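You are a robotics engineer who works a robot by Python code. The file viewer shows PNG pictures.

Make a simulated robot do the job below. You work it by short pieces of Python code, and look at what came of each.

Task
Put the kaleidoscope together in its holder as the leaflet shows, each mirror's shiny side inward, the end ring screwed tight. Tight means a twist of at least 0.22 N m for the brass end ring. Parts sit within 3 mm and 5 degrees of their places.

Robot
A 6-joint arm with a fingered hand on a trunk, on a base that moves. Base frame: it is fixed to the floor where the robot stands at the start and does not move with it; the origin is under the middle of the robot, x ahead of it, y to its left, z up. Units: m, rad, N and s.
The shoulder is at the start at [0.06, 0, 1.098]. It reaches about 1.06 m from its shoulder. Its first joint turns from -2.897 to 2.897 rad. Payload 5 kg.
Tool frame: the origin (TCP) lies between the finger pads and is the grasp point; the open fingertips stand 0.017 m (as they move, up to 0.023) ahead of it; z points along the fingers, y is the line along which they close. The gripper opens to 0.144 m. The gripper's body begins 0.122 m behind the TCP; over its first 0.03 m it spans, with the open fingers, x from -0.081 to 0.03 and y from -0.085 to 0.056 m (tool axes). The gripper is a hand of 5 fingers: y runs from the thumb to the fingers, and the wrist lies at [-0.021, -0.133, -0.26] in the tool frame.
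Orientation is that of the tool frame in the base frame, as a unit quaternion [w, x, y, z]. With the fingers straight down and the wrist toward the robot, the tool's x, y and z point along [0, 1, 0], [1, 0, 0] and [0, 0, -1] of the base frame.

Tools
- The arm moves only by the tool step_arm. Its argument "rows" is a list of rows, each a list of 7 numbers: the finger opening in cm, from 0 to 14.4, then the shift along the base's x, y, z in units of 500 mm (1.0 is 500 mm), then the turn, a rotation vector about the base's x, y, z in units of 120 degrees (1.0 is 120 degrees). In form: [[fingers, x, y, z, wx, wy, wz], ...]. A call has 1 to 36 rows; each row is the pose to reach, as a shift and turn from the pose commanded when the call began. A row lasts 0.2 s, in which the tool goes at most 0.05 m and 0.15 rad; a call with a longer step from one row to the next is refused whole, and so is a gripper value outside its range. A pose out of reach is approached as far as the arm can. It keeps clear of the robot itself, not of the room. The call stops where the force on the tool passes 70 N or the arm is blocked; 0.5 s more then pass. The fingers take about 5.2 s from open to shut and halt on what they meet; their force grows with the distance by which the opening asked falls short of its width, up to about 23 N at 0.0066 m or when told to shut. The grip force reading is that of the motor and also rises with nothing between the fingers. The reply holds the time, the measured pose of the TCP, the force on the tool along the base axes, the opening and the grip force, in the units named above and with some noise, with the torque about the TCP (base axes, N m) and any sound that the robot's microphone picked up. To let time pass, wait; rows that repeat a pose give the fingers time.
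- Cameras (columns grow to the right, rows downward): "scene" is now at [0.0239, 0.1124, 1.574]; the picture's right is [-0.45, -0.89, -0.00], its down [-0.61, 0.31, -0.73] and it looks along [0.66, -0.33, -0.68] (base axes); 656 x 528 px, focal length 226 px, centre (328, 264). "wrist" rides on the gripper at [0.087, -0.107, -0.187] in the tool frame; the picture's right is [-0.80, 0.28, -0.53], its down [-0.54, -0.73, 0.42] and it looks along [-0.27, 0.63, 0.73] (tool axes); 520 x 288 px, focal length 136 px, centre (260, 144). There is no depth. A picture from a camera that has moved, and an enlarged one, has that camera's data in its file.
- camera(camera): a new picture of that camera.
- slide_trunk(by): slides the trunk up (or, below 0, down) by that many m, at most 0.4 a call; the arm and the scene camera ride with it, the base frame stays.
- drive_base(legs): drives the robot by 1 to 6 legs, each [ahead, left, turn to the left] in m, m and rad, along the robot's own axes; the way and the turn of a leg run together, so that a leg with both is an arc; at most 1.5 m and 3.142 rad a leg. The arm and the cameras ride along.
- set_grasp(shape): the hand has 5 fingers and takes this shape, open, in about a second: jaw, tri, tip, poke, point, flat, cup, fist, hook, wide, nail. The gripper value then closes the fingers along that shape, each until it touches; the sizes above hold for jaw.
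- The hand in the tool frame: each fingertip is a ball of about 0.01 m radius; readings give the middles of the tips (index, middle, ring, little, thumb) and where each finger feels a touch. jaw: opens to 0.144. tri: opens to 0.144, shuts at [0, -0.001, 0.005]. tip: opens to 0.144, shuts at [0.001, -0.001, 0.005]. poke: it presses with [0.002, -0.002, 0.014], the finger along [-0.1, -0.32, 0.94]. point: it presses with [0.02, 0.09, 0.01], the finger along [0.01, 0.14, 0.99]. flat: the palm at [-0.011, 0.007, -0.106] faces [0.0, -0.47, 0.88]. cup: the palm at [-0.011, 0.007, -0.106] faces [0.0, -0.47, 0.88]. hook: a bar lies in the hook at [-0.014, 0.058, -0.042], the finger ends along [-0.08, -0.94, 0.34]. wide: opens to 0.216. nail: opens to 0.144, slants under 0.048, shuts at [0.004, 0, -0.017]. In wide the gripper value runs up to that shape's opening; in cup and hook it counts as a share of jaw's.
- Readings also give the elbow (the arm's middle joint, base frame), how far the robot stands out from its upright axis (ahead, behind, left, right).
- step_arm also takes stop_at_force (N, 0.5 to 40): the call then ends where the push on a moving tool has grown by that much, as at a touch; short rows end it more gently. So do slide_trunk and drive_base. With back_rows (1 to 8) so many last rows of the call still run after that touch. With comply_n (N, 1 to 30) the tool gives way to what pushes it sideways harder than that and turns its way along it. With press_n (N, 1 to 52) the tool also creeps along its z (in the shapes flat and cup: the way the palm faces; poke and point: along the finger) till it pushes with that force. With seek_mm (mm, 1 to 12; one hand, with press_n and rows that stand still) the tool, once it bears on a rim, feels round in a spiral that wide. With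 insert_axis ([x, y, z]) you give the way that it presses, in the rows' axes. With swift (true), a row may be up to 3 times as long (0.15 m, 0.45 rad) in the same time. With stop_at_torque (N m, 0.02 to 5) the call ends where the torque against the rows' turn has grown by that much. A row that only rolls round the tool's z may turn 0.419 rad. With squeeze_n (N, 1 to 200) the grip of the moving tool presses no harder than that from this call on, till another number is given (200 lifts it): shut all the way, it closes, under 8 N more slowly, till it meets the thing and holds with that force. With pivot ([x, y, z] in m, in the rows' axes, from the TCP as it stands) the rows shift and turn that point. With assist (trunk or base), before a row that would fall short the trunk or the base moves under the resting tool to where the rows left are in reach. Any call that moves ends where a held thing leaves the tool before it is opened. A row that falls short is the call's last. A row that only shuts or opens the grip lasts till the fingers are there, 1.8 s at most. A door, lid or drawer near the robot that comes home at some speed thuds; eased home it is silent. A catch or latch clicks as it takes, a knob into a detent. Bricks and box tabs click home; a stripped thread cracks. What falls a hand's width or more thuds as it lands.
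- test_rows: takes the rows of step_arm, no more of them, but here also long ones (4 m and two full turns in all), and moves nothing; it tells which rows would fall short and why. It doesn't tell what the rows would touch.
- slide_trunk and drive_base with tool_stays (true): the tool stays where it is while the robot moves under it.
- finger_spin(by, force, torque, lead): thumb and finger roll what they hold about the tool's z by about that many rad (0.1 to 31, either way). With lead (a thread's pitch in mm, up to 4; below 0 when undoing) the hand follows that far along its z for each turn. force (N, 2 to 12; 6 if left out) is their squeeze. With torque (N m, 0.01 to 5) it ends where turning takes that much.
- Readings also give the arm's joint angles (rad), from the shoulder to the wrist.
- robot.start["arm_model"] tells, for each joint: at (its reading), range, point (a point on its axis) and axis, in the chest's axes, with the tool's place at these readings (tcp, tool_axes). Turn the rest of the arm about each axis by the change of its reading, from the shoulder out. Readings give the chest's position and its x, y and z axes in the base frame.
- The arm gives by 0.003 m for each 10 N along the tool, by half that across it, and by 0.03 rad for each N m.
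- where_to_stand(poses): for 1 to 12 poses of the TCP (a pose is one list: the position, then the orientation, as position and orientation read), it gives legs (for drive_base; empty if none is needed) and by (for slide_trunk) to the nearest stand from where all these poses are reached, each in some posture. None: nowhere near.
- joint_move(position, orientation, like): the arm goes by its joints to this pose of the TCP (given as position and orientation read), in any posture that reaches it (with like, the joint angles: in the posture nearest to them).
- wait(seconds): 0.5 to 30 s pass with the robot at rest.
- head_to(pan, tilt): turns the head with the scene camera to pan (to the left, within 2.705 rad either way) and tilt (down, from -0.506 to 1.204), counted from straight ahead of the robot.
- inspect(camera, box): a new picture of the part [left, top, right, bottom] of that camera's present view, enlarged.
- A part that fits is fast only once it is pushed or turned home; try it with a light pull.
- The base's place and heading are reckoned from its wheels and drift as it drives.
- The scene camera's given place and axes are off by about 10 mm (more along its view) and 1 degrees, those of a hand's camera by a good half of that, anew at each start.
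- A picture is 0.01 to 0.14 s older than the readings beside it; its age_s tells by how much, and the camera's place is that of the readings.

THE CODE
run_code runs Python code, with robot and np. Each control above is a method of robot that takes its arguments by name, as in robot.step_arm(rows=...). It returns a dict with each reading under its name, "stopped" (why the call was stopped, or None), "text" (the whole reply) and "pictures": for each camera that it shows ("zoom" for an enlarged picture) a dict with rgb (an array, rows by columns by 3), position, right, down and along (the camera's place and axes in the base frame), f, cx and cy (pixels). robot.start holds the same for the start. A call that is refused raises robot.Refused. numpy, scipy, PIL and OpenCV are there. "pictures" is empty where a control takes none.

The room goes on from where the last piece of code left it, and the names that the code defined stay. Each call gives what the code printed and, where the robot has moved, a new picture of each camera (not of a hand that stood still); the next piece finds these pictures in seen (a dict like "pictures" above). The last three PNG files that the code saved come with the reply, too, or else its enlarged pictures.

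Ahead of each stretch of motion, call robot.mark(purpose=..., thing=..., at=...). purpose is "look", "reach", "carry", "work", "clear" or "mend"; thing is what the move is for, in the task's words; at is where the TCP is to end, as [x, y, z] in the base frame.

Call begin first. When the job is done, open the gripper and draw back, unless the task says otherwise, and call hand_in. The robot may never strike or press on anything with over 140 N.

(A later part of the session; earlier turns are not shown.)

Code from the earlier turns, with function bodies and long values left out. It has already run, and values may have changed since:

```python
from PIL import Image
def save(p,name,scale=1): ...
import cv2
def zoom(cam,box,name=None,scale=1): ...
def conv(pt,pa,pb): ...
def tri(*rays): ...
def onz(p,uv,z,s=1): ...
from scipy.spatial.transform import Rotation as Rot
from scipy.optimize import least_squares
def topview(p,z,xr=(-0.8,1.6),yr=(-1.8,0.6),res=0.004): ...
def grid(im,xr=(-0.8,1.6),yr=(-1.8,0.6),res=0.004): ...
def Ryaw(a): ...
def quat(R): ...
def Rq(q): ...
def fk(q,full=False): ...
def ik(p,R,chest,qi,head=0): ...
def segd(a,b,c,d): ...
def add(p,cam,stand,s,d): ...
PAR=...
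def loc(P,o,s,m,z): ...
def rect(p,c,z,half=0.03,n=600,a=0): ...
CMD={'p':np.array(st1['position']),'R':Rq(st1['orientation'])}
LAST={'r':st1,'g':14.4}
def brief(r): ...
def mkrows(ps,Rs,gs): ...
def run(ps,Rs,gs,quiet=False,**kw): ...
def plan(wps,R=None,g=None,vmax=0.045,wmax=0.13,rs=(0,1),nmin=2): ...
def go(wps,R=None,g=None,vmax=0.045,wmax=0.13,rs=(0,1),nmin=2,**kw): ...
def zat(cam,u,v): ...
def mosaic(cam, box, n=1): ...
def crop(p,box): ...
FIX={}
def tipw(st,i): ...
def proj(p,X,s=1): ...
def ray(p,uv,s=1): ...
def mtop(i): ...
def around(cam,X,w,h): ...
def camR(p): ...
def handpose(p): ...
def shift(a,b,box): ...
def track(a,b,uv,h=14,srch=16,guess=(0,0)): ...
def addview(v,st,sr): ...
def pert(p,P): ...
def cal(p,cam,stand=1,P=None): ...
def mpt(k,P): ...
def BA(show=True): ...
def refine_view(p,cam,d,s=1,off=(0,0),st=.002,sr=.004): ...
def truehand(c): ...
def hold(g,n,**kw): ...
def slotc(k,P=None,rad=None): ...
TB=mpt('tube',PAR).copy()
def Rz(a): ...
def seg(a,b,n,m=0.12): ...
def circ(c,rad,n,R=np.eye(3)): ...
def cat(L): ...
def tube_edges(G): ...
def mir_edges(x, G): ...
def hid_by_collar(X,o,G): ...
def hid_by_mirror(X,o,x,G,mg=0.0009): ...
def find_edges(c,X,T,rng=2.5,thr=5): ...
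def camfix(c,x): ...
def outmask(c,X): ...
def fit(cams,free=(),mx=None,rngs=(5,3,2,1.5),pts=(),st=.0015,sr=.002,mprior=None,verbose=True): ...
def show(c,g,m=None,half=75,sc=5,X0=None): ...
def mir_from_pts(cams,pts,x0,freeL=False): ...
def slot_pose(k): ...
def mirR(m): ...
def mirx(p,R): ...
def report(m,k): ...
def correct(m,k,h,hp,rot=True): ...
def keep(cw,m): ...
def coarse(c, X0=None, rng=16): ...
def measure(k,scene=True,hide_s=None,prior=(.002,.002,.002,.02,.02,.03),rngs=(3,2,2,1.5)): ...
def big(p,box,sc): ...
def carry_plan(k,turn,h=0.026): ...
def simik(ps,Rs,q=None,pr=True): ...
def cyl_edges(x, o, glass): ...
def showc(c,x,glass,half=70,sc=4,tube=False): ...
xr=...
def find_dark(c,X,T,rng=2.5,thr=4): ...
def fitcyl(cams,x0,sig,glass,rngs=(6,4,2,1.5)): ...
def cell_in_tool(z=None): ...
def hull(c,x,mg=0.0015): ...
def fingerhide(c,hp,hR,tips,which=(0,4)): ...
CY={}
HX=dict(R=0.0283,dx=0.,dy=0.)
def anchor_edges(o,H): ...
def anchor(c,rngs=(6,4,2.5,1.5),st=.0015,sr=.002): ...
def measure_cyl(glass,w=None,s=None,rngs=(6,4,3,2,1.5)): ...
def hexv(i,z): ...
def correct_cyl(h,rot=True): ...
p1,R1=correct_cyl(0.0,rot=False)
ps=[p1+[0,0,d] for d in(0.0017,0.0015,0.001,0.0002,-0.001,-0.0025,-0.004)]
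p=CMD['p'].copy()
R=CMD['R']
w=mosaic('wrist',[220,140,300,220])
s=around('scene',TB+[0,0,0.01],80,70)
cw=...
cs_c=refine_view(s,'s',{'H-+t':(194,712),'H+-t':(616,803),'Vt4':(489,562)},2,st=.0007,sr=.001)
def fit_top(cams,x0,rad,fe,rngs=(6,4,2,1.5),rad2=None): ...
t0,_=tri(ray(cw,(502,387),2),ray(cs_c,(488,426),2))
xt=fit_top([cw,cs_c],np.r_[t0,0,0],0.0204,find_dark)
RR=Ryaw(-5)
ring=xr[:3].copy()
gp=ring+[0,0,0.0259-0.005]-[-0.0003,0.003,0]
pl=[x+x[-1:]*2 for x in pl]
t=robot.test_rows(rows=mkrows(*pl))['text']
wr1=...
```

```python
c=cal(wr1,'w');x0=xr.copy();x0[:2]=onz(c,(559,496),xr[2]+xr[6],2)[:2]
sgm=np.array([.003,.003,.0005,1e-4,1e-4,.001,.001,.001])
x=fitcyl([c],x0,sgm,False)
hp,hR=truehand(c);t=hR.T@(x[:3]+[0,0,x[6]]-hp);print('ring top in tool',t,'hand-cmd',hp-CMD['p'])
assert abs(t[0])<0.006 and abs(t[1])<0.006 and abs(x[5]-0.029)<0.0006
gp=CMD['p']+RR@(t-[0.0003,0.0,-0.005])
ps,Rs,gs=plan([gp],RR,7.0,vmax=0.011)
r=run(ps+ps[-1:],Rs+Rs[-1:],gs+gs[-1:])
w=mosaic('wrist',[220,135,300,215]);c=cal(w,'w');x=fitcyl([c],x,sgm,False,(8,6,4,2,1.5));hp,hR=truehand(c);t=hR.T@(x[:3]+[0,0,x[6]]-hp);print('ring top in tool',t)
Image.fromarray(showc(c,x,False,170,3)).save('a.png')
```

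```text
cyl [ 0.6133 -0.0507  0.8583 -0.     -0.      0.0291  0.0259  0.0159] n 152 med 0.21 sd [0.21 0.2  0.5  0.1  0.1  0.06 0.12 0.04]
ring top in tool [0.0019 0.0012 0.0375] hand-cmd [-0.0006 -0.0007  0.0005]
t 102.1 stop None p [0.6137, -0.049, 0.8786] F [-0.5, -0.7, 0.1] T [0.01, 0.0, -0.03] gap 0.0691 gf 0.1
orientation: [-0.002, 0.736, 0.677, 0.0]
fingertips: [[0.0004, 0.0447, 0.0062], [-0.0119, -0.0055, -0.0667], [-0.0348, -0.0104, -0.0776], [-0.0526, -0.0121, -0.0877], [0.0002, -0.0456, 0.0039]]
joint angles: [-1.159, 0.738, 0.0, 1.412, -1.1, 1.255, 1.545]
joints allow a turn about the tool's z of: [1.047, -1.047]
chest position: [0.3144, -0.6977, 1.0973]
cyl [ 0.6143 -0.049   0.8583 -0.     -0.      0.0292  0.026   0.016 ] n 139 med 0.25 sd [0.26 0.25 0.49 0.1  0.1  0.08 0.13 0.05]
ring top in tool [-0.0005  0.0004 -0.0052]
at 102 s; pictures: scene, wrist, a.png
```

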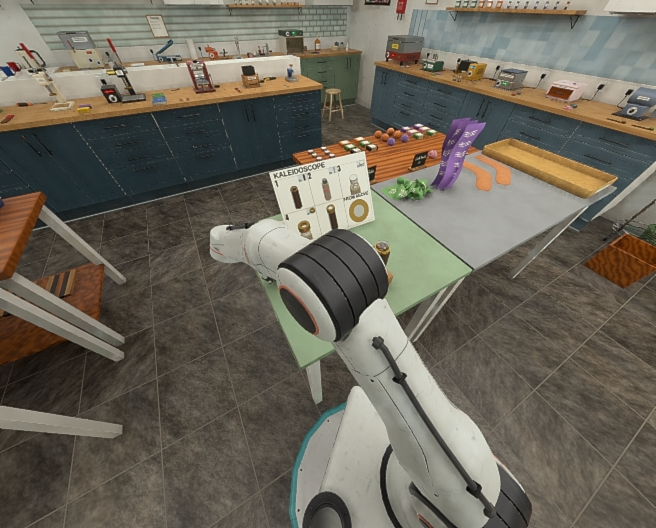

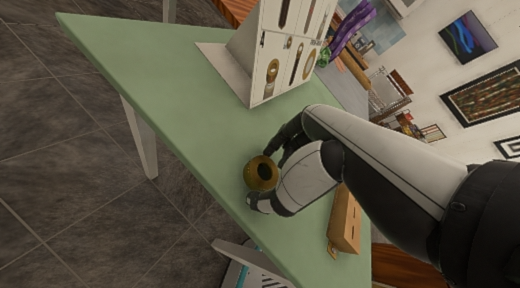

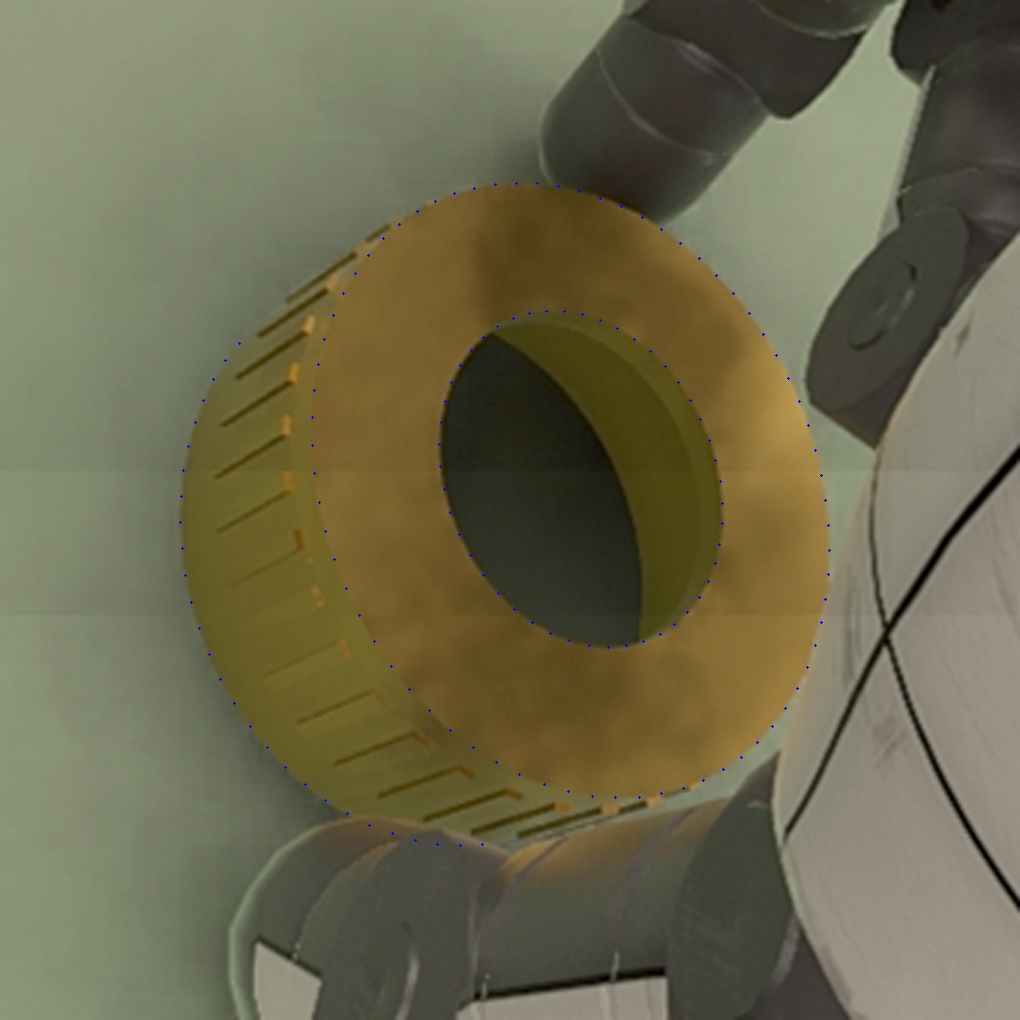

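```python
s=around('scene',TB,40,36);save(s,'c.png',4)
r=hold(0,3,squeeze_n=12)
RT=Ryaw(-40);inh=np.array([0.0,0.0005,0.0208])
tg=TB+[0,0,0.017]-RT@inh-[-0.001,0.003,0];g0=CMD['p'].copy()
ps,Rs,gs=plan([g0+[0,-0.002,0.04],g0+[0.04,-0.08,0.16],tg+[-0.05,0.07,0.025],tg+[0,0,0.012]],RT,0,vmax=0.035,rs=(0.15,0.9))
ps=[g0+[0,0,0.004]]+ps+[tg+[0,0,d] for d in(0.007,0.003,0,0,0)];Rs=[RR]+Rs+[RT]*5;gs=[0]*len(ps)
t=robot.test_rows(rows=mkrows(ps,Rs,gs))['text'];print(t)
if 'every row is in reach' in t and r['grip_force']>7 and r['finger_gap']>0.05:
    robot.mark(purpose='carry',thing='brass end ring',at=[float(tg[0]),float(tg[1]),1.05])
    r=run(ps,Rs,gs)
wr2=mosaic('wrist',[210,135,300,225]);save(wr2,'a.png',2)
sr2=around('scene',TB+[0,0,0.01],80,70);save(sr2,'b.png',2)
```

```text
t 104.6 stop None p [0.6142, -0.0488, 0.8785] F [-1.0, -0.6, -0.2] T [0.0, 0.01, -0.01] gap 0.05 gf 12.2
orientation: [-0.001, 0.736, 0.677, 0.0]
mean force: [-0.32, 0.15, -0.05]
fingertips: [[0.0003, 0.0342, 0.0056], [-0.0121, -0.0029, -0.0826], [-0.0355, -0.0056, -0.0933], [-0.0516, -0.0064, -0.0997], [0.0007, -0.0392, 0.0042]]
touch: [[0.0013, 0.0271, 0.0062], -, -, -, [-0.0005, -0.0298, 0.0039]]
joint angles: [-1.159, 0.74, 0.0, 1.41, -1.098, 1.255, 1.543]
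joints allow a turn about the tool's z of: [1.047, -1.047]
chest position: [0.3144, -0.6977, 1.0973]
every row is in reach
fingertips at the last pose, as now bent (base frame): [[0.834, -0.366, 1.065], [0.797, -0.352, 1.154], [0.78, -0.368, 1.164], [0.769, -0.38, 1.171], [0.778, -0.319, 1.067]]
at 105 s; pictures: scene, wrist, c.png, a.png, b.png
```

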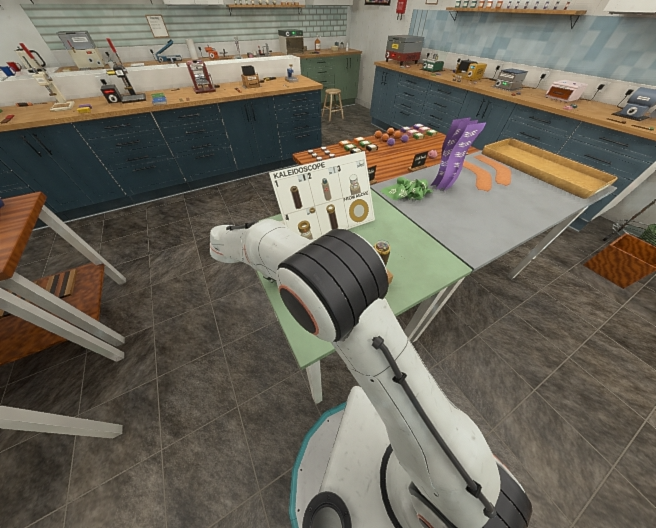

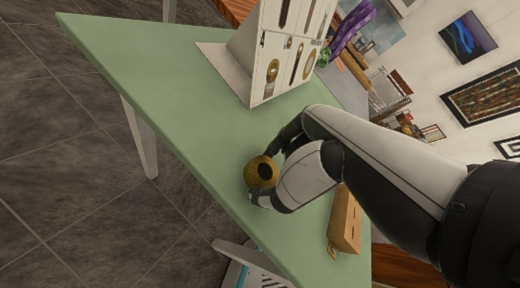

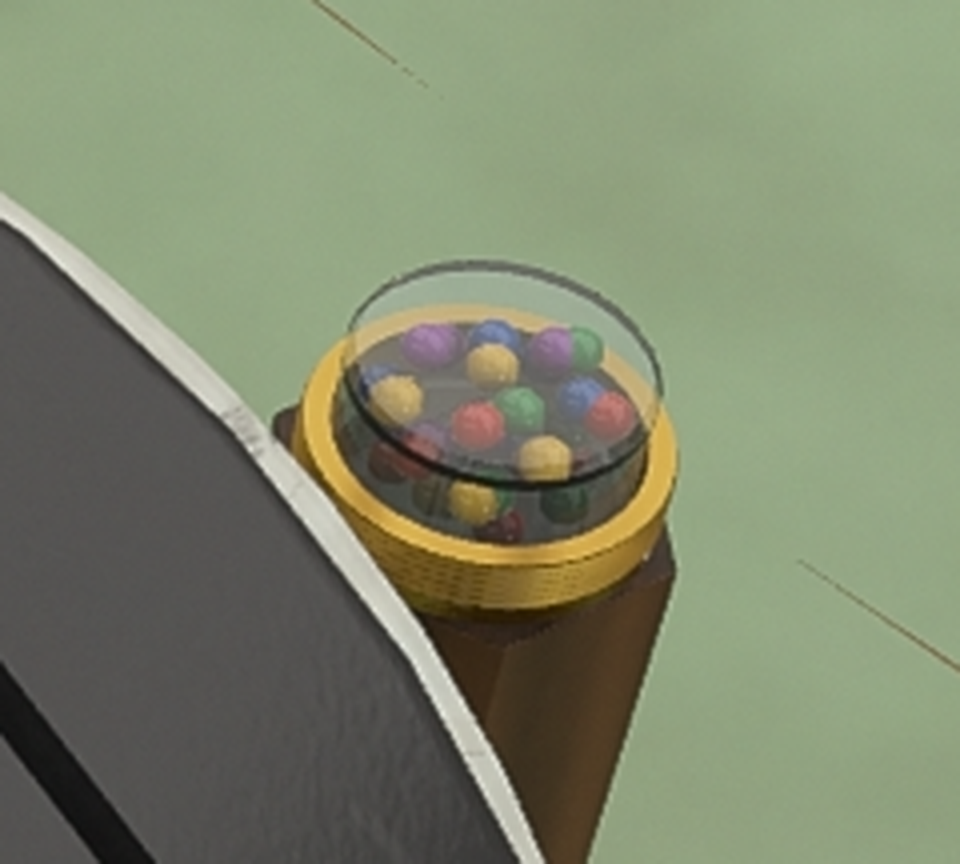

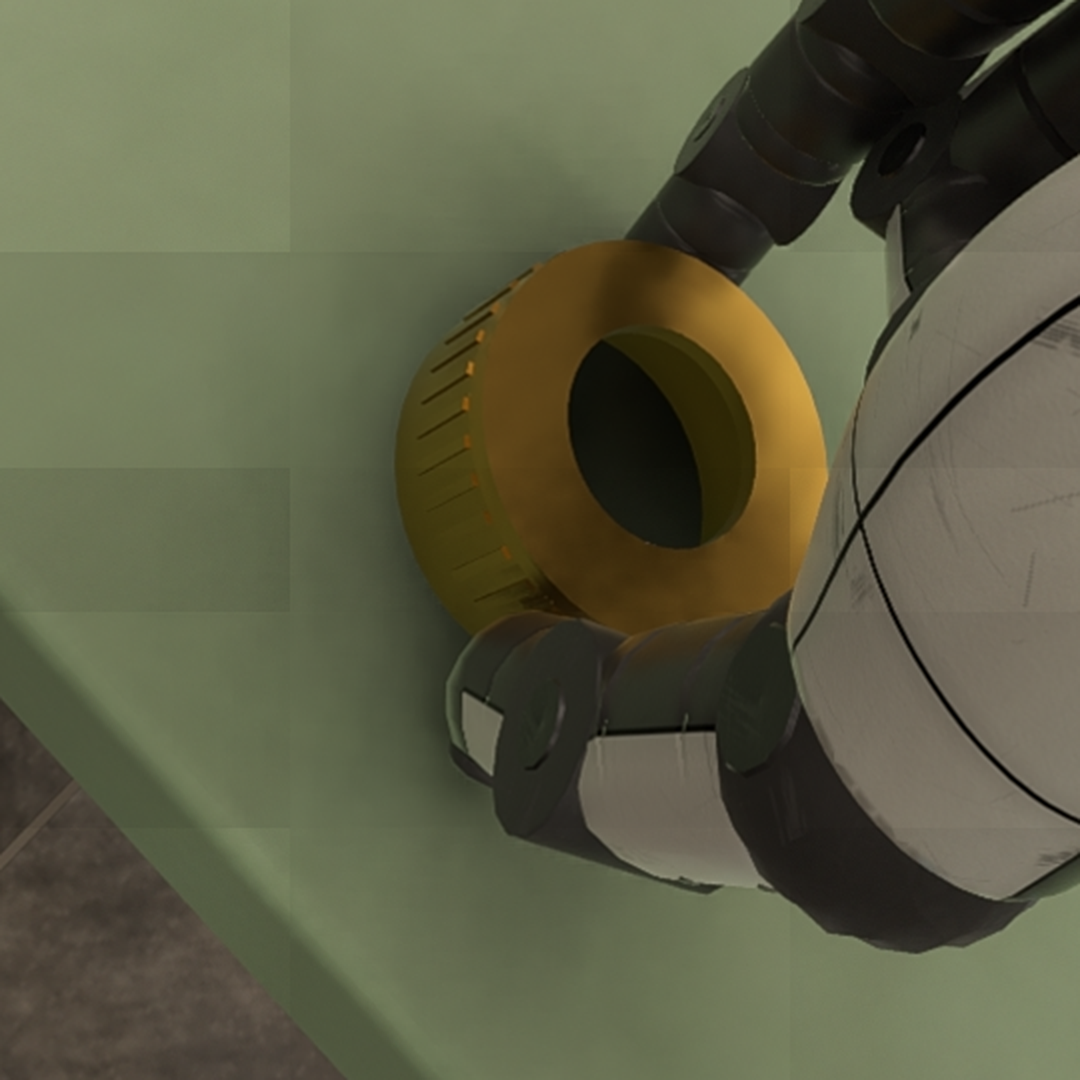

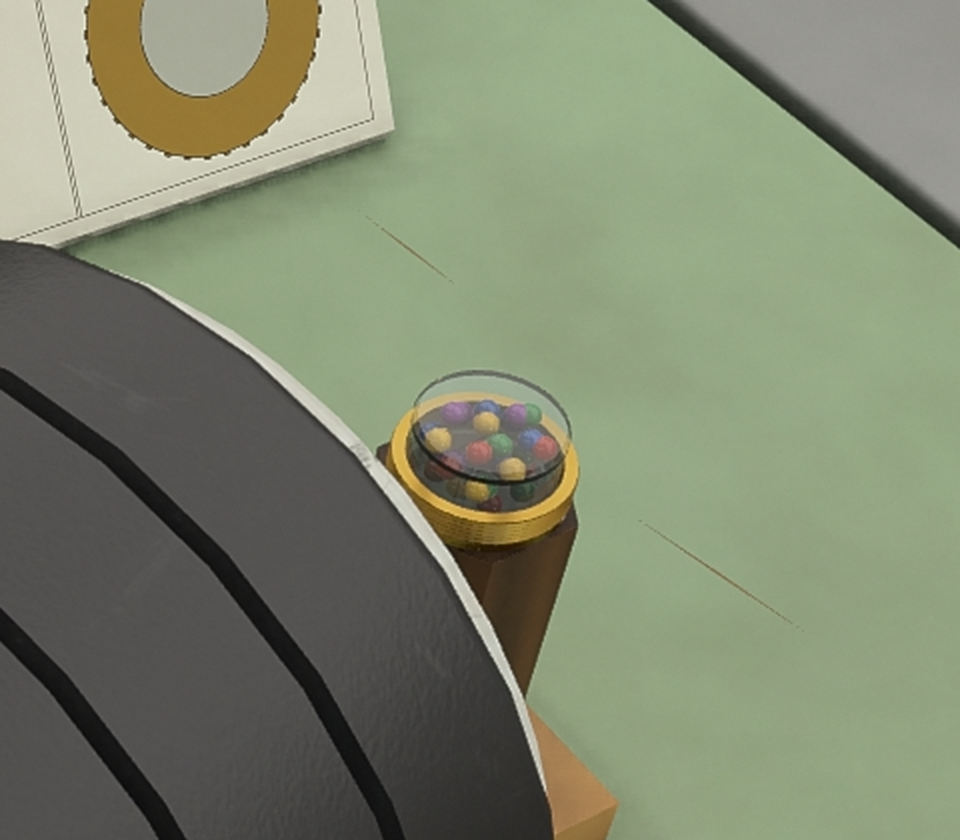

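```python
robot.mark(purpose='carry',thing='brass end ring',at=[float(tg[0]),float(tg[1]),1.05])
r=run(ps,Rs,gs)
wr2=mosaic('wrist',[210,135,300,225]);save(wr2,'a.png',2)
sr2=around('scene',TB+[0,0,0.01],80,70);save(sr2,'b.png',2)
```

```text
t 109.5 stop None p [0.8087, -0.3435, 1.0708] F [-0.1, -0.7, -1.6] T [0.03, 0.0, -0.02] gap 0.0495 gf 11.7
orientation: [0.001, 0.906, 0.424, 0.001]
mean force: [-0.03, -0.2, -2.2]
fingertips: [[-0.0007, 0.0354, 0.0067], [-0.0121, -0.0029, -0.0826], [-0.0355, -0.0056, -0.0933], [-0.0516, -0.0064, -0.0997], [-0.0008, -0.039, 0.0045]]
touch: [[0.0009, 0.0279, 0.0063], -, -, -, [-0.0024, -0.03, 0.0047]]
joint angles: [-0.665, 0.225, 0.0, 1.691, -1.133, 1.566, 1.351]
joints allow a turn about the tool's z of: [1.396, -1.222]
chest position: [0.3151, -0.6964, 1.0974]
at 110 s; pictures: scene, wrist, a.png, b.png
```

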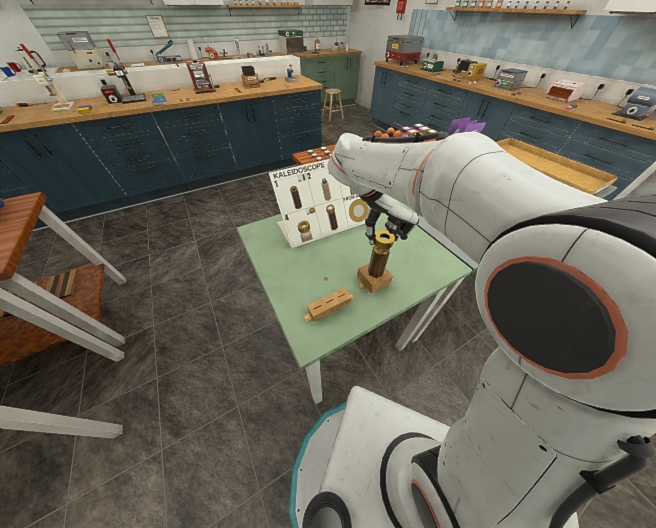

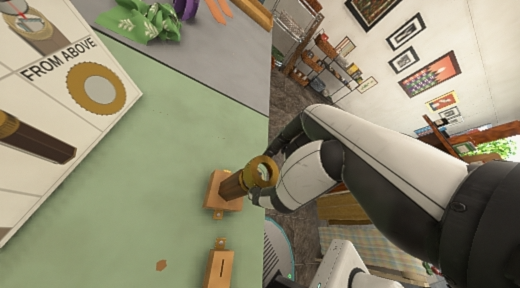

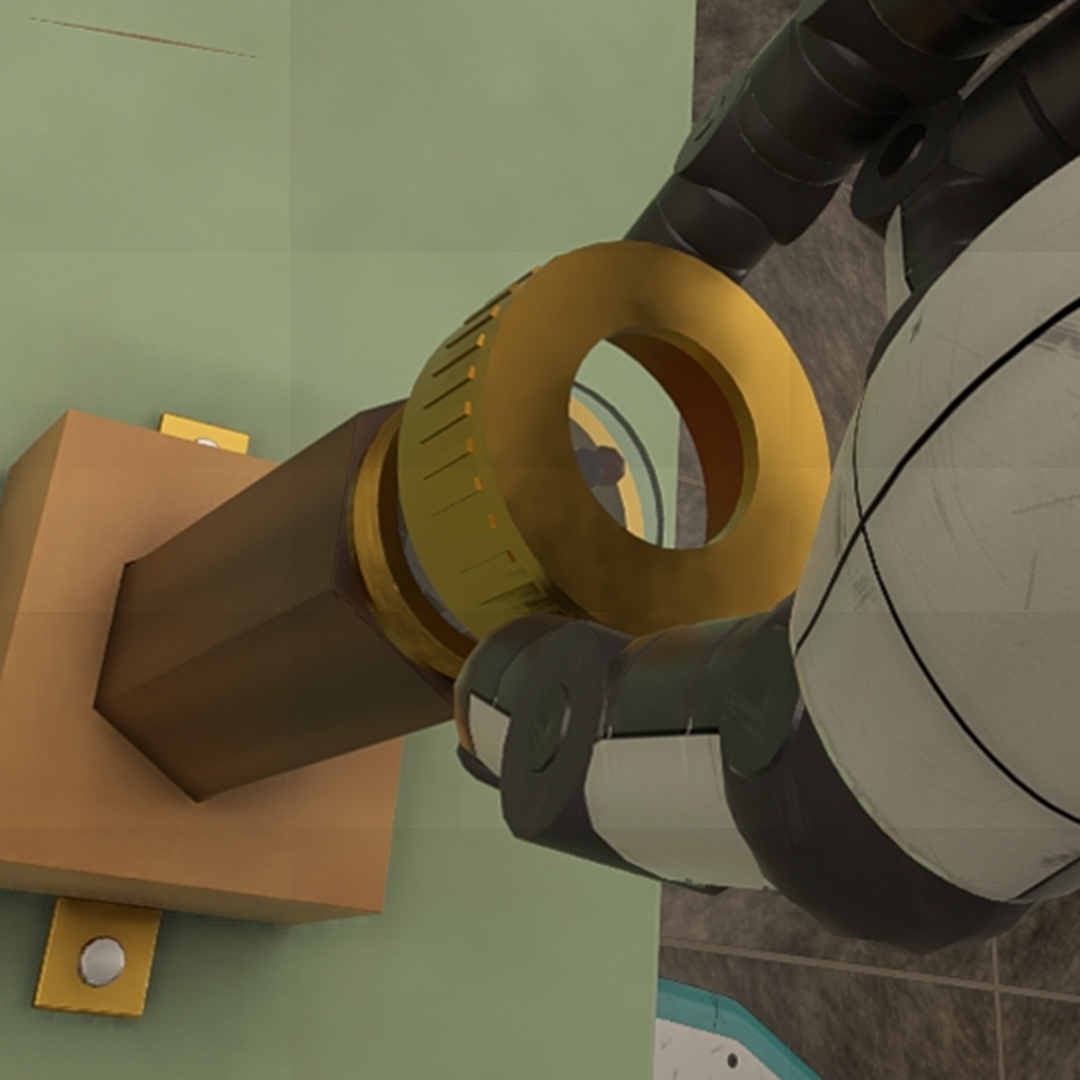

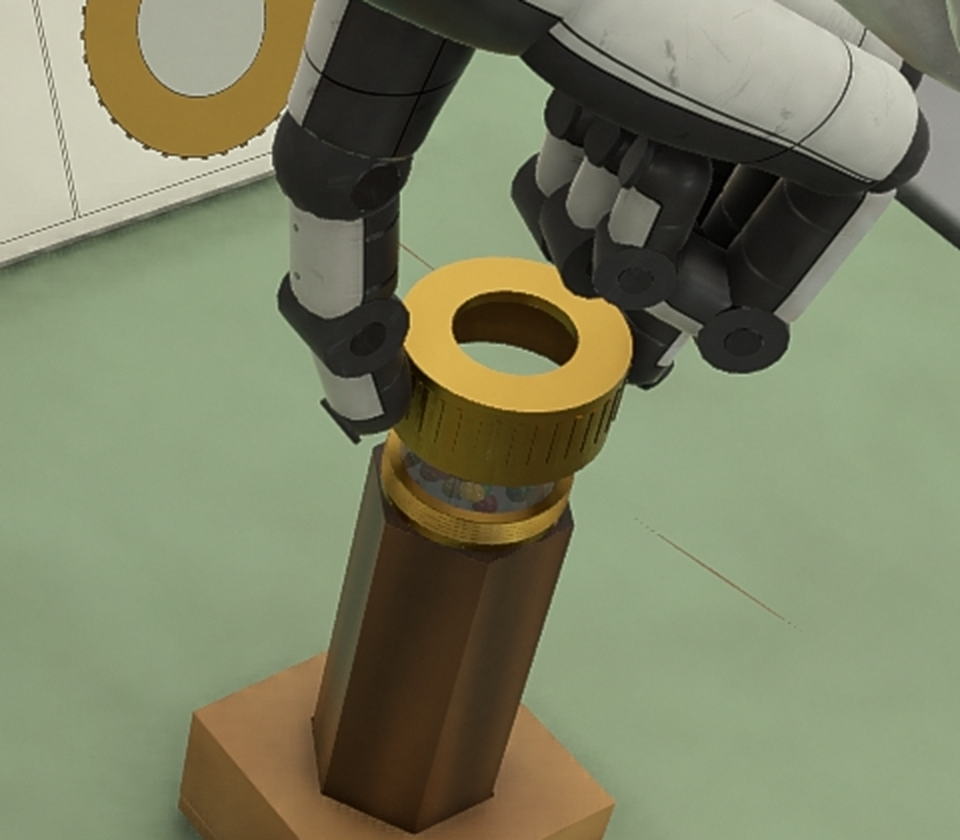

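```python
REF={'w':(wr2,{k:np.array(v)/2 for k,v in {'H++t':(68,409),'H--t':(382,912),'Vb3':(199,801),'Vb2':(95,707),'Vb1':(126,563),'Vt2':(335,588),'Vt1':(358,413)}.items()}),
     's':(sr2,{k:np.array(v)/2 for k,v in {'H-+t':(194,712),'H+-t':(615,803),'Vt4':(489,562)}.items()})}
def ring_meas(w=None,s=None,ontube=False,rngs=(6,4,3,2,1.5),scene=True):
    w=w or mosaic('wrist',[210,135,300,225]);s=s or around('scene',TB+[0,0,0.01],80,70)
    w0,d0=REF['w'];d={}
    for k,uv in d0.items():
        gs_=proj(cal(w,'w'),mpt(k,PAR))-proj(cal(w0,'w'),mpt(k,PAR))
        try:
            p,cf=track(w0,w,uv,10,10,gs_)
            if cf>0.9: d[k]=p
        except Exception as e: pass
    cw=refine_view(w,'w',d,st=.003,sr=.001);cs=cal(s,'s');cs.update(st=.0007,sr=.001)
    hp,hR=truehand(cw);x=CY['x'].copy() if ontube else np.r_[mirx(hp+hR@CY['p'],hR@CY['R'])[:5],CY['dims']];x[5:]=CY['dims']
    fh=fingerhide(cs,hp,hR,LAST['r']['fingertips'],(4,))
    cw['hide']=[hull(cw,x),CY['thumb']];cs['hide']=[hull(cs,x)]+fh
    cw=anchor(cw,(2,1.5),.0005,.0005);cs=anchor(cs,(4,2.5,1.5));hp,hR=truehand(cw)
    cw['hide']=cw['hide'][1:];cs['hide']=fh
    x=fitcyl([cw,cs] if scene else [cw],x,np.array([.003,.003,.003,.05,.05,.0001,.0001,.0001]),False,rngs)
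    R=Rot.from_rotvec([x[3],x[4],0]).as_matrix();CY.update(p=hR.T@(x[:3]-hp),R=hR.T@R,hp=hp,x=x,cams=(cw,cs))
    print('bottom mm',((x[:3]-TB)*1e3).round(2),'top',((x[:3]+R[:,2]*x[6]-TB)*1e3).round(2),'tilt deg',np.degrees(x[3:5]).round(2),'in hand',CY['p'],'hand-cmd',((hp-CMD['p'])*1e3).round(1))
    Image.fromarray(np.hstack([showc(cw,x,False,125,3,True),showc(cs,x,False,75,5,True)])).save('a.png');return x
CY.update(p=np.array([-0.001,0.0004,0.0208]),R=RT.T,dims=[0.0291,0.0259,0.0159],thumb=np.array([(445,690),(490,610),(580,605),(640,625),(780,595),(825,470),(1000,470),(1000,900),(470,850)])/2)
x=ring_meas(wr2,sr2)
```

```text
view fix [ 0.0007  0.0024 -0.0024 -0.0007 -0.0006  0.0003] rms 0.983690011134761
anchor [-0.2  0.7 -0.   0.3 -0.2  0. ] n 47 med 0.23
anchor [-0.2  0.1 -0.2  0.4  0.5  0.2] n 72 med 0.18
cyl [ 0.808  -0.3426  1.0494 -0.0054  0.017   0.029   0.0259  0.0159] n 244 med 0.8 sd [0.07 0.05 0.08 1.75 2.51 0.03 0.08 0.03]
bottom mm [ 1.13  0.44 16.29] top [ 1.57  0.58 42.15] tilt deg [-0.31  0.97] in hand [-0.0007 -0.0005  0.0188] hand-cmd [ 1.3  3.4 -2.7]
at 110 s; pictures: a.png
```

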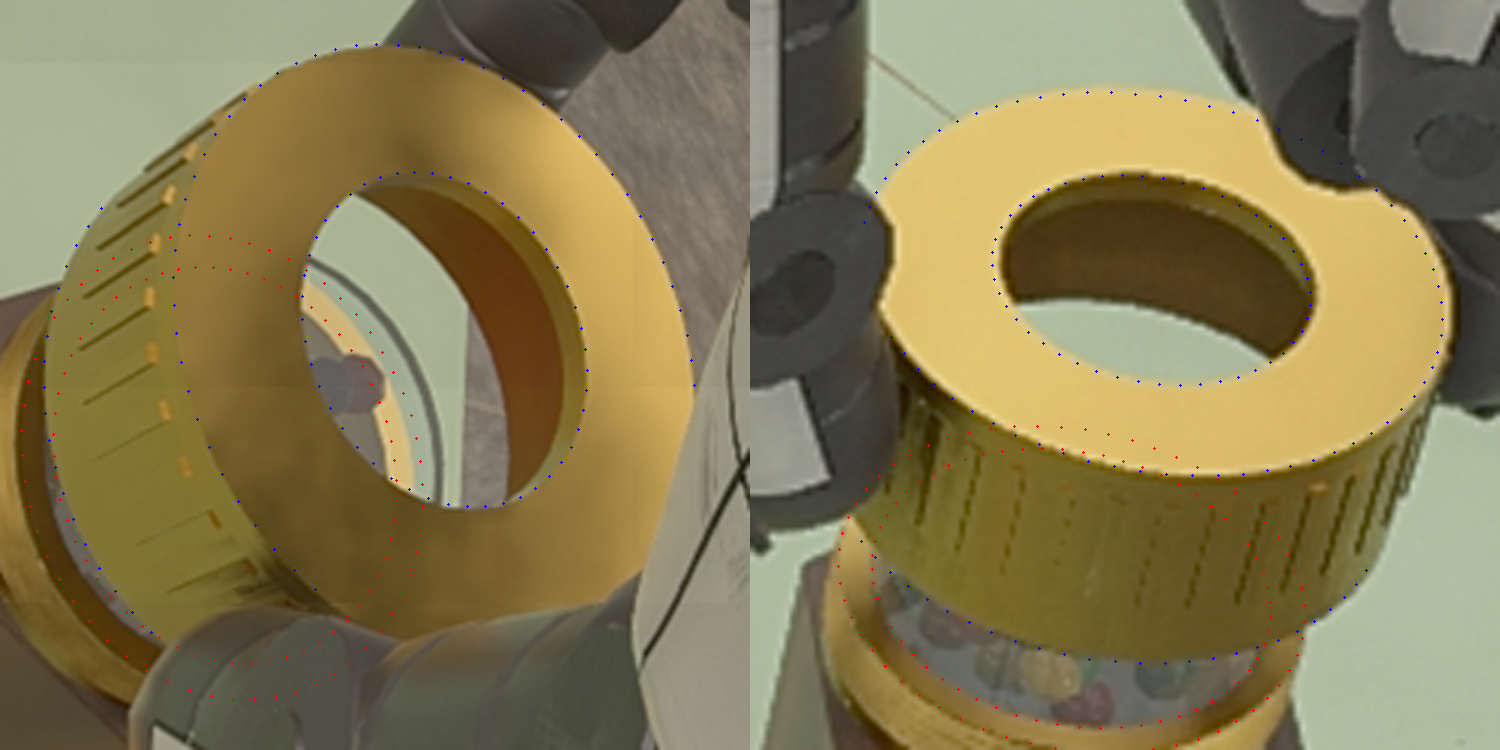

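```python
cw,cs2=CY['cams'];x=CY['x']
c=dict(cw);dep=(TB-c['position'])@c['along'];c['position']=c['position']+c['right']*3.2*dep/c['f']
Rr=Rot.from_rotvec([x[3],x[4],0]).as_matrix();holep=np.float32(proj(cw,circ(x[:3]+Rr[:,2]*x[6],x[7]-0.001,36,Rr)[0]));hl=hull(cw,x,0.0005)
xx=np.zeros(6)
for rng in(3,2,1.5):
    cc_=camfix(c,xx);X,T,vis=anchor_edges(cc_['position'],HX);vis[:]=True
    Xc,Tc=circ(TB+[0,0,0.0101],0.0204,72)
    q,n,ok,w_=find_edges(cc_,X,T,rng,12);uv=proj(cc_,X)
    ins=lambda poly:np.array([cv2.pointPolygonTest(np.float32(poly),(float(a),float(b)),False)>0 for a,b in uv])
    ok&=(~ins(hl)|ins(holep))&~ins(CY['thumb']);ok[72:144]&=ins(holep)[72:144]
    f=lambda x_:np.r_[(((proj(camfix(c,x_),X)-q)*n).sum(1)*w_)[ok]/.3,np.concatenate([(proj(camfix(c,x_),mpt(k,PAR))-v)/1.0 for k,v in REF['w'][1].items() if not k.startswith('Vt')]),np.tile(np.r_[x_[:3]/.002,x_[3:]/.003]/3,9)]
    so=least_squares(f,xx,x_scale=.001,loss='soft_l1');xx=so.x
c=camfix(c,xx);print(xx,ok.sum(),np.median(abs(so.fun[:ok.sum()])),truehand(c)[0]-CMD['p'])
for k,v in REF['w'][1].items(): print(k,proj(c,mpt(k,PAR))-v)
x2=fitcyl([c,cs2],x,np.array([.003,.003,.003,.05,.05,.0001,.0001,.0001]),False);print((x2[:3]-TB)*1e3,np.degrees(x2[3:5]))
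Image.fromarray(np.hstack([showc(c,x2,False,150,3,True),showc(cs2,x2,False,90,5,True)])).save('a.png')
```

```text
[-0.      0.001   0.001  -0.0005 -0.0015 -0.0007] 85 0.27264014805398207 [ 0.0011  0.0034 -0.0011]
H++t [ 1.0528 -0.5996]
H--t [ 0.9841 -1.8078]
Vb3 [-0.4302 -0.2102]
Vb2 [0.8238 0.1916]
Vb1 [0.4596 2.4913]
Vt2 [-1.1121  1.0138]
Vt1 [ 0.5355 -0.1237]
cyl [ 0.8081 -0.3433  1.0501 -0.0101  0.0072  0.0291  0.0259  0.0159] n 254 med 0.34 sd [0.05 0.04 0.07 1.42 1.87 0.03 0.07 0.02]
[ 1.2586 -0.2376 16.9512] [-0.579   0.4134]
at 110 s; pictures: a.png
```

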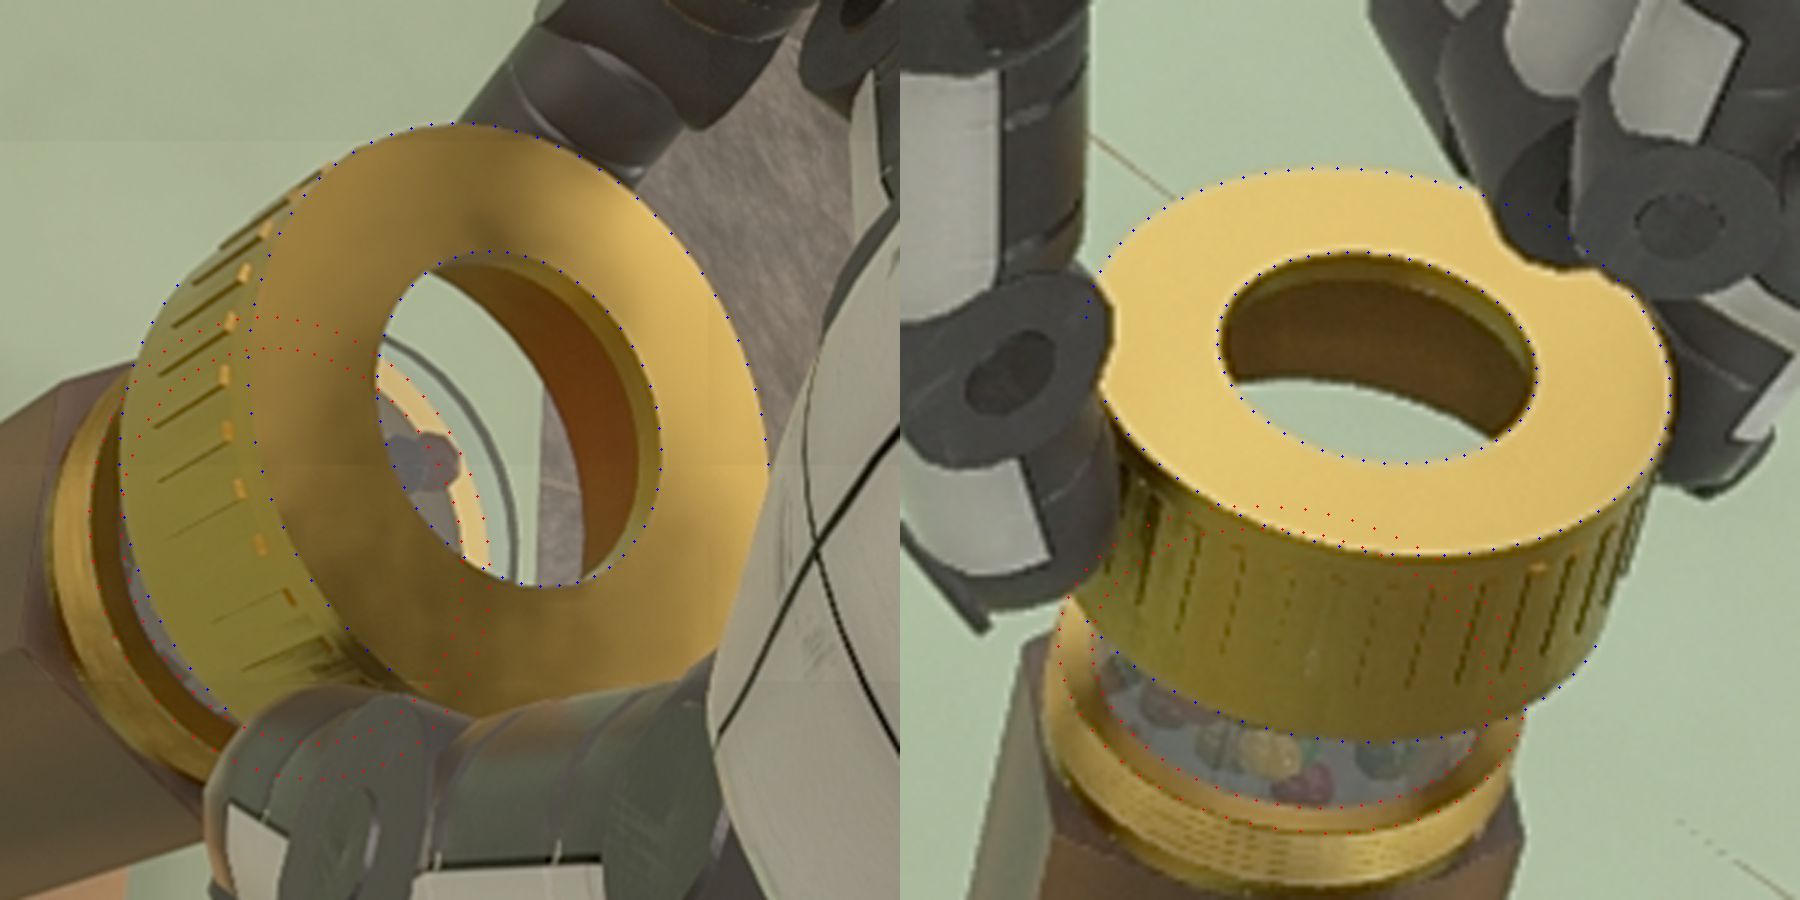

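```python
d={}
for k,v in REF['w'][1].items():
    FIX['q'+k]=onz(c,v,mpt(k,PAR)[2]);d['q'+k]=v
FIX['qscrew']=onz(c,(51,480.5),PAR['zt']+0.004);d['qscrew']=np.array((51,480.5))
REF['w']=(wr2,d)
hp,hR=truehand(c);R=Rot.from_rotvec([x2[3],x2[4],0]).as_matrix();CY.update(p=hR.T@(x2[:3]-hp),R=hR.T@R,hp=hp,x=x2)
def ring_meas(w=None,s=None,ontube=False,rngs=(6,4,3,2,1.5),scene=True):
    w=w or mosaic('wrist',[210,135,300,225]);s=s or around('scene',TB+[0,0,0.01],80,70)
    w0,d0=REF['w'];d={}
    for k,uv in d0.items():
        gs_=proj(cal(w,'w'),mpt(k,PAR))-proj(cal(w0,'w'),mpt(k,PAR))
        try:
            p,cf=track(w0,w,uv,10,10,gs_)
            if cf>0.93: d[k]=p
        except Exception as e: pass
    print(list(d));cw=refine_view(w,'w',d,st=.003,sr=.002);cs=cal(s,'s');cs.update(st=.0007,sr=.001)
    hp,hR=truehand(cw);x=CY['x'].copy() if ontube else np.r_[mirx(hp+hR@CY['p'],hR@CY['R'])[:5],CY['dims']];x[5:]=CY['dims']
    fh=fingerhide(cs,hp,hR,LAST['r']['fingertips'],(4,))
    s0,e0=REF['s'];sh=[track(s0,s,uv,10,6) for uv in e0.values()];sh=np.mean([p-uv-[s['cx']-s0['cx'],s['cy']-s0['cy']] for (p,cf),uv in zip(sh,e0.values()) if cf>0.95],0)
    cs=dict(REF['cs']);cs.update(rgb=s['rgb'],cx=s['cx']+sh[0],cy=s['cy']+sh[1])
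    cw['hide']=[CY['thumb']];cs['hide']=fh
    x=fitcyl([cw,cs] if scene else [cw],x,np.array([.003,.003,.003,.05,.05,.0001,.0001,.0001]),False,rngs)
    R=Rot.from_rotvec([x[3],x[4],0]).as_matrix();CY.update(p=hR.T@(x[:3]-hp),R=hR.T@R,hp=hp,x=x,cams=(cw,cs))
    print('bottom mm',((x[:3]-TB)*1e3).round(2),'top',((x[:3]+R[:,2]*x[6]-TB)*1e3).round(2),'tilt deg',np.degrees(x[3:5]).round(2),'in hand',CY['p'],'hand-cmd',((hp-CMD['p'])*1e3).round(1))
    Image.fromarray(np.hstack([showc(cw,x,False,125,3),showc(cs,x,False,75,5)])).save('a.png');return x
REF['cs']=cs2
p1,R1=correct_cyl(0.002)
ps,Rs,gs=plan([p1+[0,0,0.009],p1],R1,0,vmax=0.004,rs=(0,0.5))
r=run(ps+[p1]*2,Rs+[R1]*2,gs+[0]*2)
x=ring_meas()
```

```text
t 111.2 stop None p [0.8067, -0.3438, 1.0561] F [-0.4, -0.4, -1.2] T [0.01, 0.0, 0.02] gap 0.0495 gf 11.6
orientation: [-0.003, 0.906, 0.424, 0.007]
mean force: [0.22, 0.12, -2.07]
fingertips: [[-0.0007, 0.0354, 0.0067], [-0.0121, -0.0029, -0.0826], [-0.0355, -0.0056, -0.0933], [-0.0516, -0.0064, -0.0997], [-0.0008, -0.039, 0.0045]]
touch: [[0.0013, 0.0283, 0.0062], -, -, -, [-0.0013, -0.0299, 0.0035]]
joint angles: [-0.668, 0.225, 0.0, 1.728, -1.122, 1.517, 1.403]
joints allow a turn about the tool's z of: [2.618, -1.222]
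chest position: [0.315, -0.6964, 1.0974]
['qH++t', 'qH--t', 'qVb3', 'qVb2', 'qVb1', 'qVt2', 'qVt1', 'qscrew']
view fix [-0.0004  0.0029  0.0002  0.0002 -0.0014 -0.0005] rms 0.16314430907514535
cyl [ 0.8065 -0.3431  1.0359  0.0002 -0.0014  0.0291  0.0259  0.0159] n 246 med 0.3 sd [0.05 0.04 0.07 1.54 1.93 0.03 0.07 0.02]
bottom mm [-0.38 -0.05  2.75] top [-0.42 -0.05 28.66] tilt deg [ 0.01 -0.08] in hand [-0.0011  0.0001  0.0197] hand-cmd [ 0.8  3.3 -0.4]
at 111 s; pictures: scene, wrist, a.png
```

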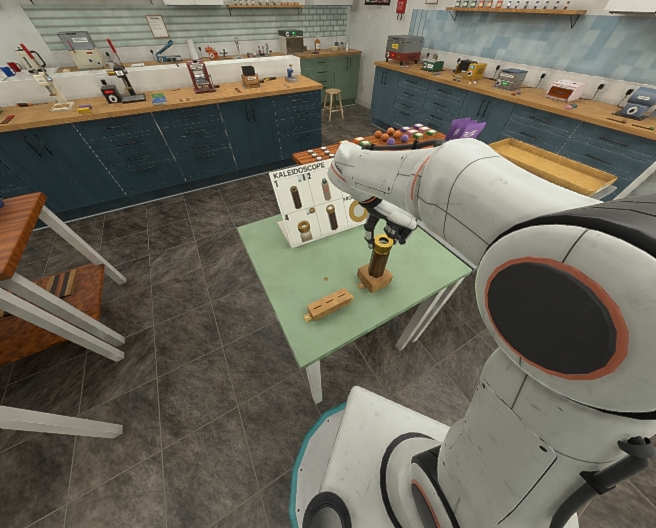

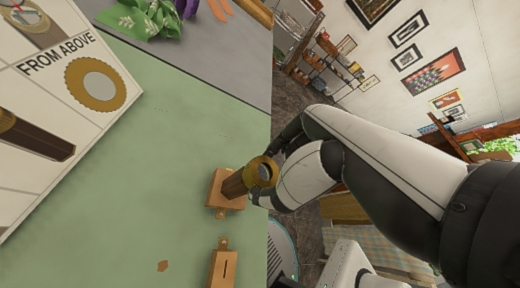

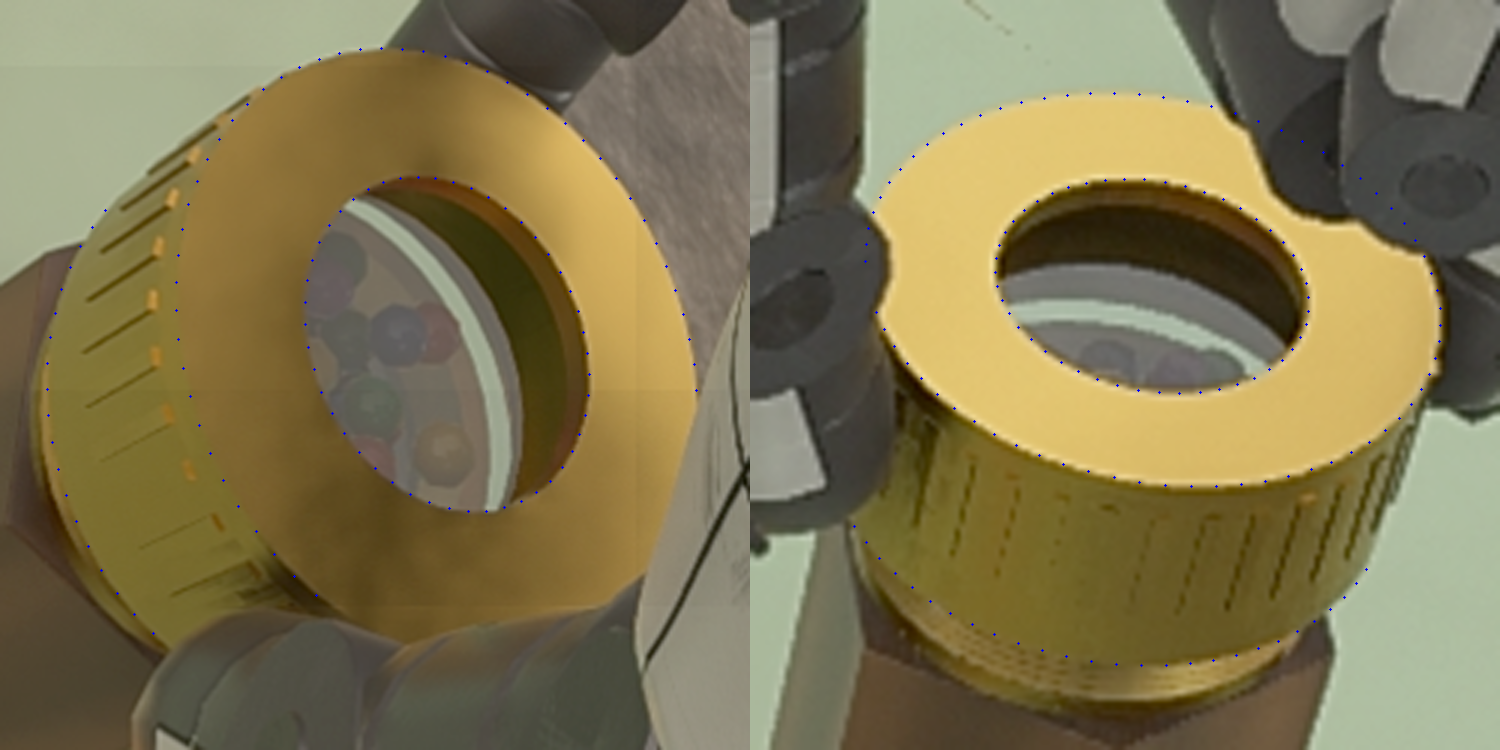

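```python
def run2(ps,Rs,gs,**kw):
    # keeps the commanded pose consistent after a stop or a press: carries over the reading's offset
    p0,R0_=CMD['p'].copy(),CMD['R'].copy();m0=np.array(LAST['r']['position'])
    r=run(ps,Rs,gs,**kw)
    if r['stopped'] or 'press_n' in kw:
        Rm=Rq(r['orientation']);dy=Rot.from_matrix(Rm@Rs[-1].T).as_rotvec()[2] if r['stopped'] else 0
        CMD.update(p=np.array([ps[-1][0],ps[-1][1],p0[2]+r['position'][2]-m0[2]]),R=Rz(dy)@Rs[-1])
    return r
p1,R1=correct_cyl(0.0,rot=False)
ps=[p1+[0,0,d] for d in np.arange(0.002,-0.0111,-0.0013)]
r=run2(ps,[R1]*len(ps),[0]*len(ps),stop_at_force=3.5)
x=ring_meas()
```

```text
t 113.6 stop stopped in row 9: the force on the tool changed by as much as was asked; the commanded pose now lies on the row's line, as far along as the tool got p [0.8069, -0.3448, 1.0474] F [-0.4, -1.0, -0.8] T [0.01, -0.04, 0.03] gap 0.0495 gf 12.3
orientation: [-0.003, 0.906, 0.424, 0.007]
fingertips: [[-0.0007, 0.0349, 0.0059], [-0.0121, -0.0029, -0.0826], [-0.0355, -0.0056, -0.0933], [-0.0516, -0.0064, -0.0997], [0.0004, -0.0377, 0.0043]]
touch: [[0.0008, 0.0275, 0.0055], -, -, -, [-0.0016, -0.0302, 0.0042]]
joint angles: [-0.668, 0.232, 0.0, 1.738, -1.119, 1.501, 1.421]
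joints allow a turn about the tool's z of: [2.618, -1.047]
chest position: [0.315, -0.6964, 1.0973]
stopped in row 9: the force on the tool changed by as much as was asked; the commanded pose now lies on the row's line, as far along as the tool got
['qH++t', 'qH--t', 'qVb3', 'qVb2', 'qVb1']
view fix [-0.0013  0.003  -0.0002  0.0006 -0.0002 -0.0008] rms 0.15143540077143564
cyl [ 0.807  -0.3431  1.0283 -0.0042  0.0002  0.0291  0.026   0.0159] n 245 med 0.33 sd [0.05 0.04 0.08 1.49 1.95 0.03 0.08 0.02]
bottom mm [ 0.16 -0.07 -4.86] top [ 0.17  0.04 21.16] tilt deg [-0.24  0.01] in hand [-0.0011  0.0005  0.0201] hand-cmd [0.7 3.5 1.1]
at 114 s; pictures: scene, wrist, a.png
```

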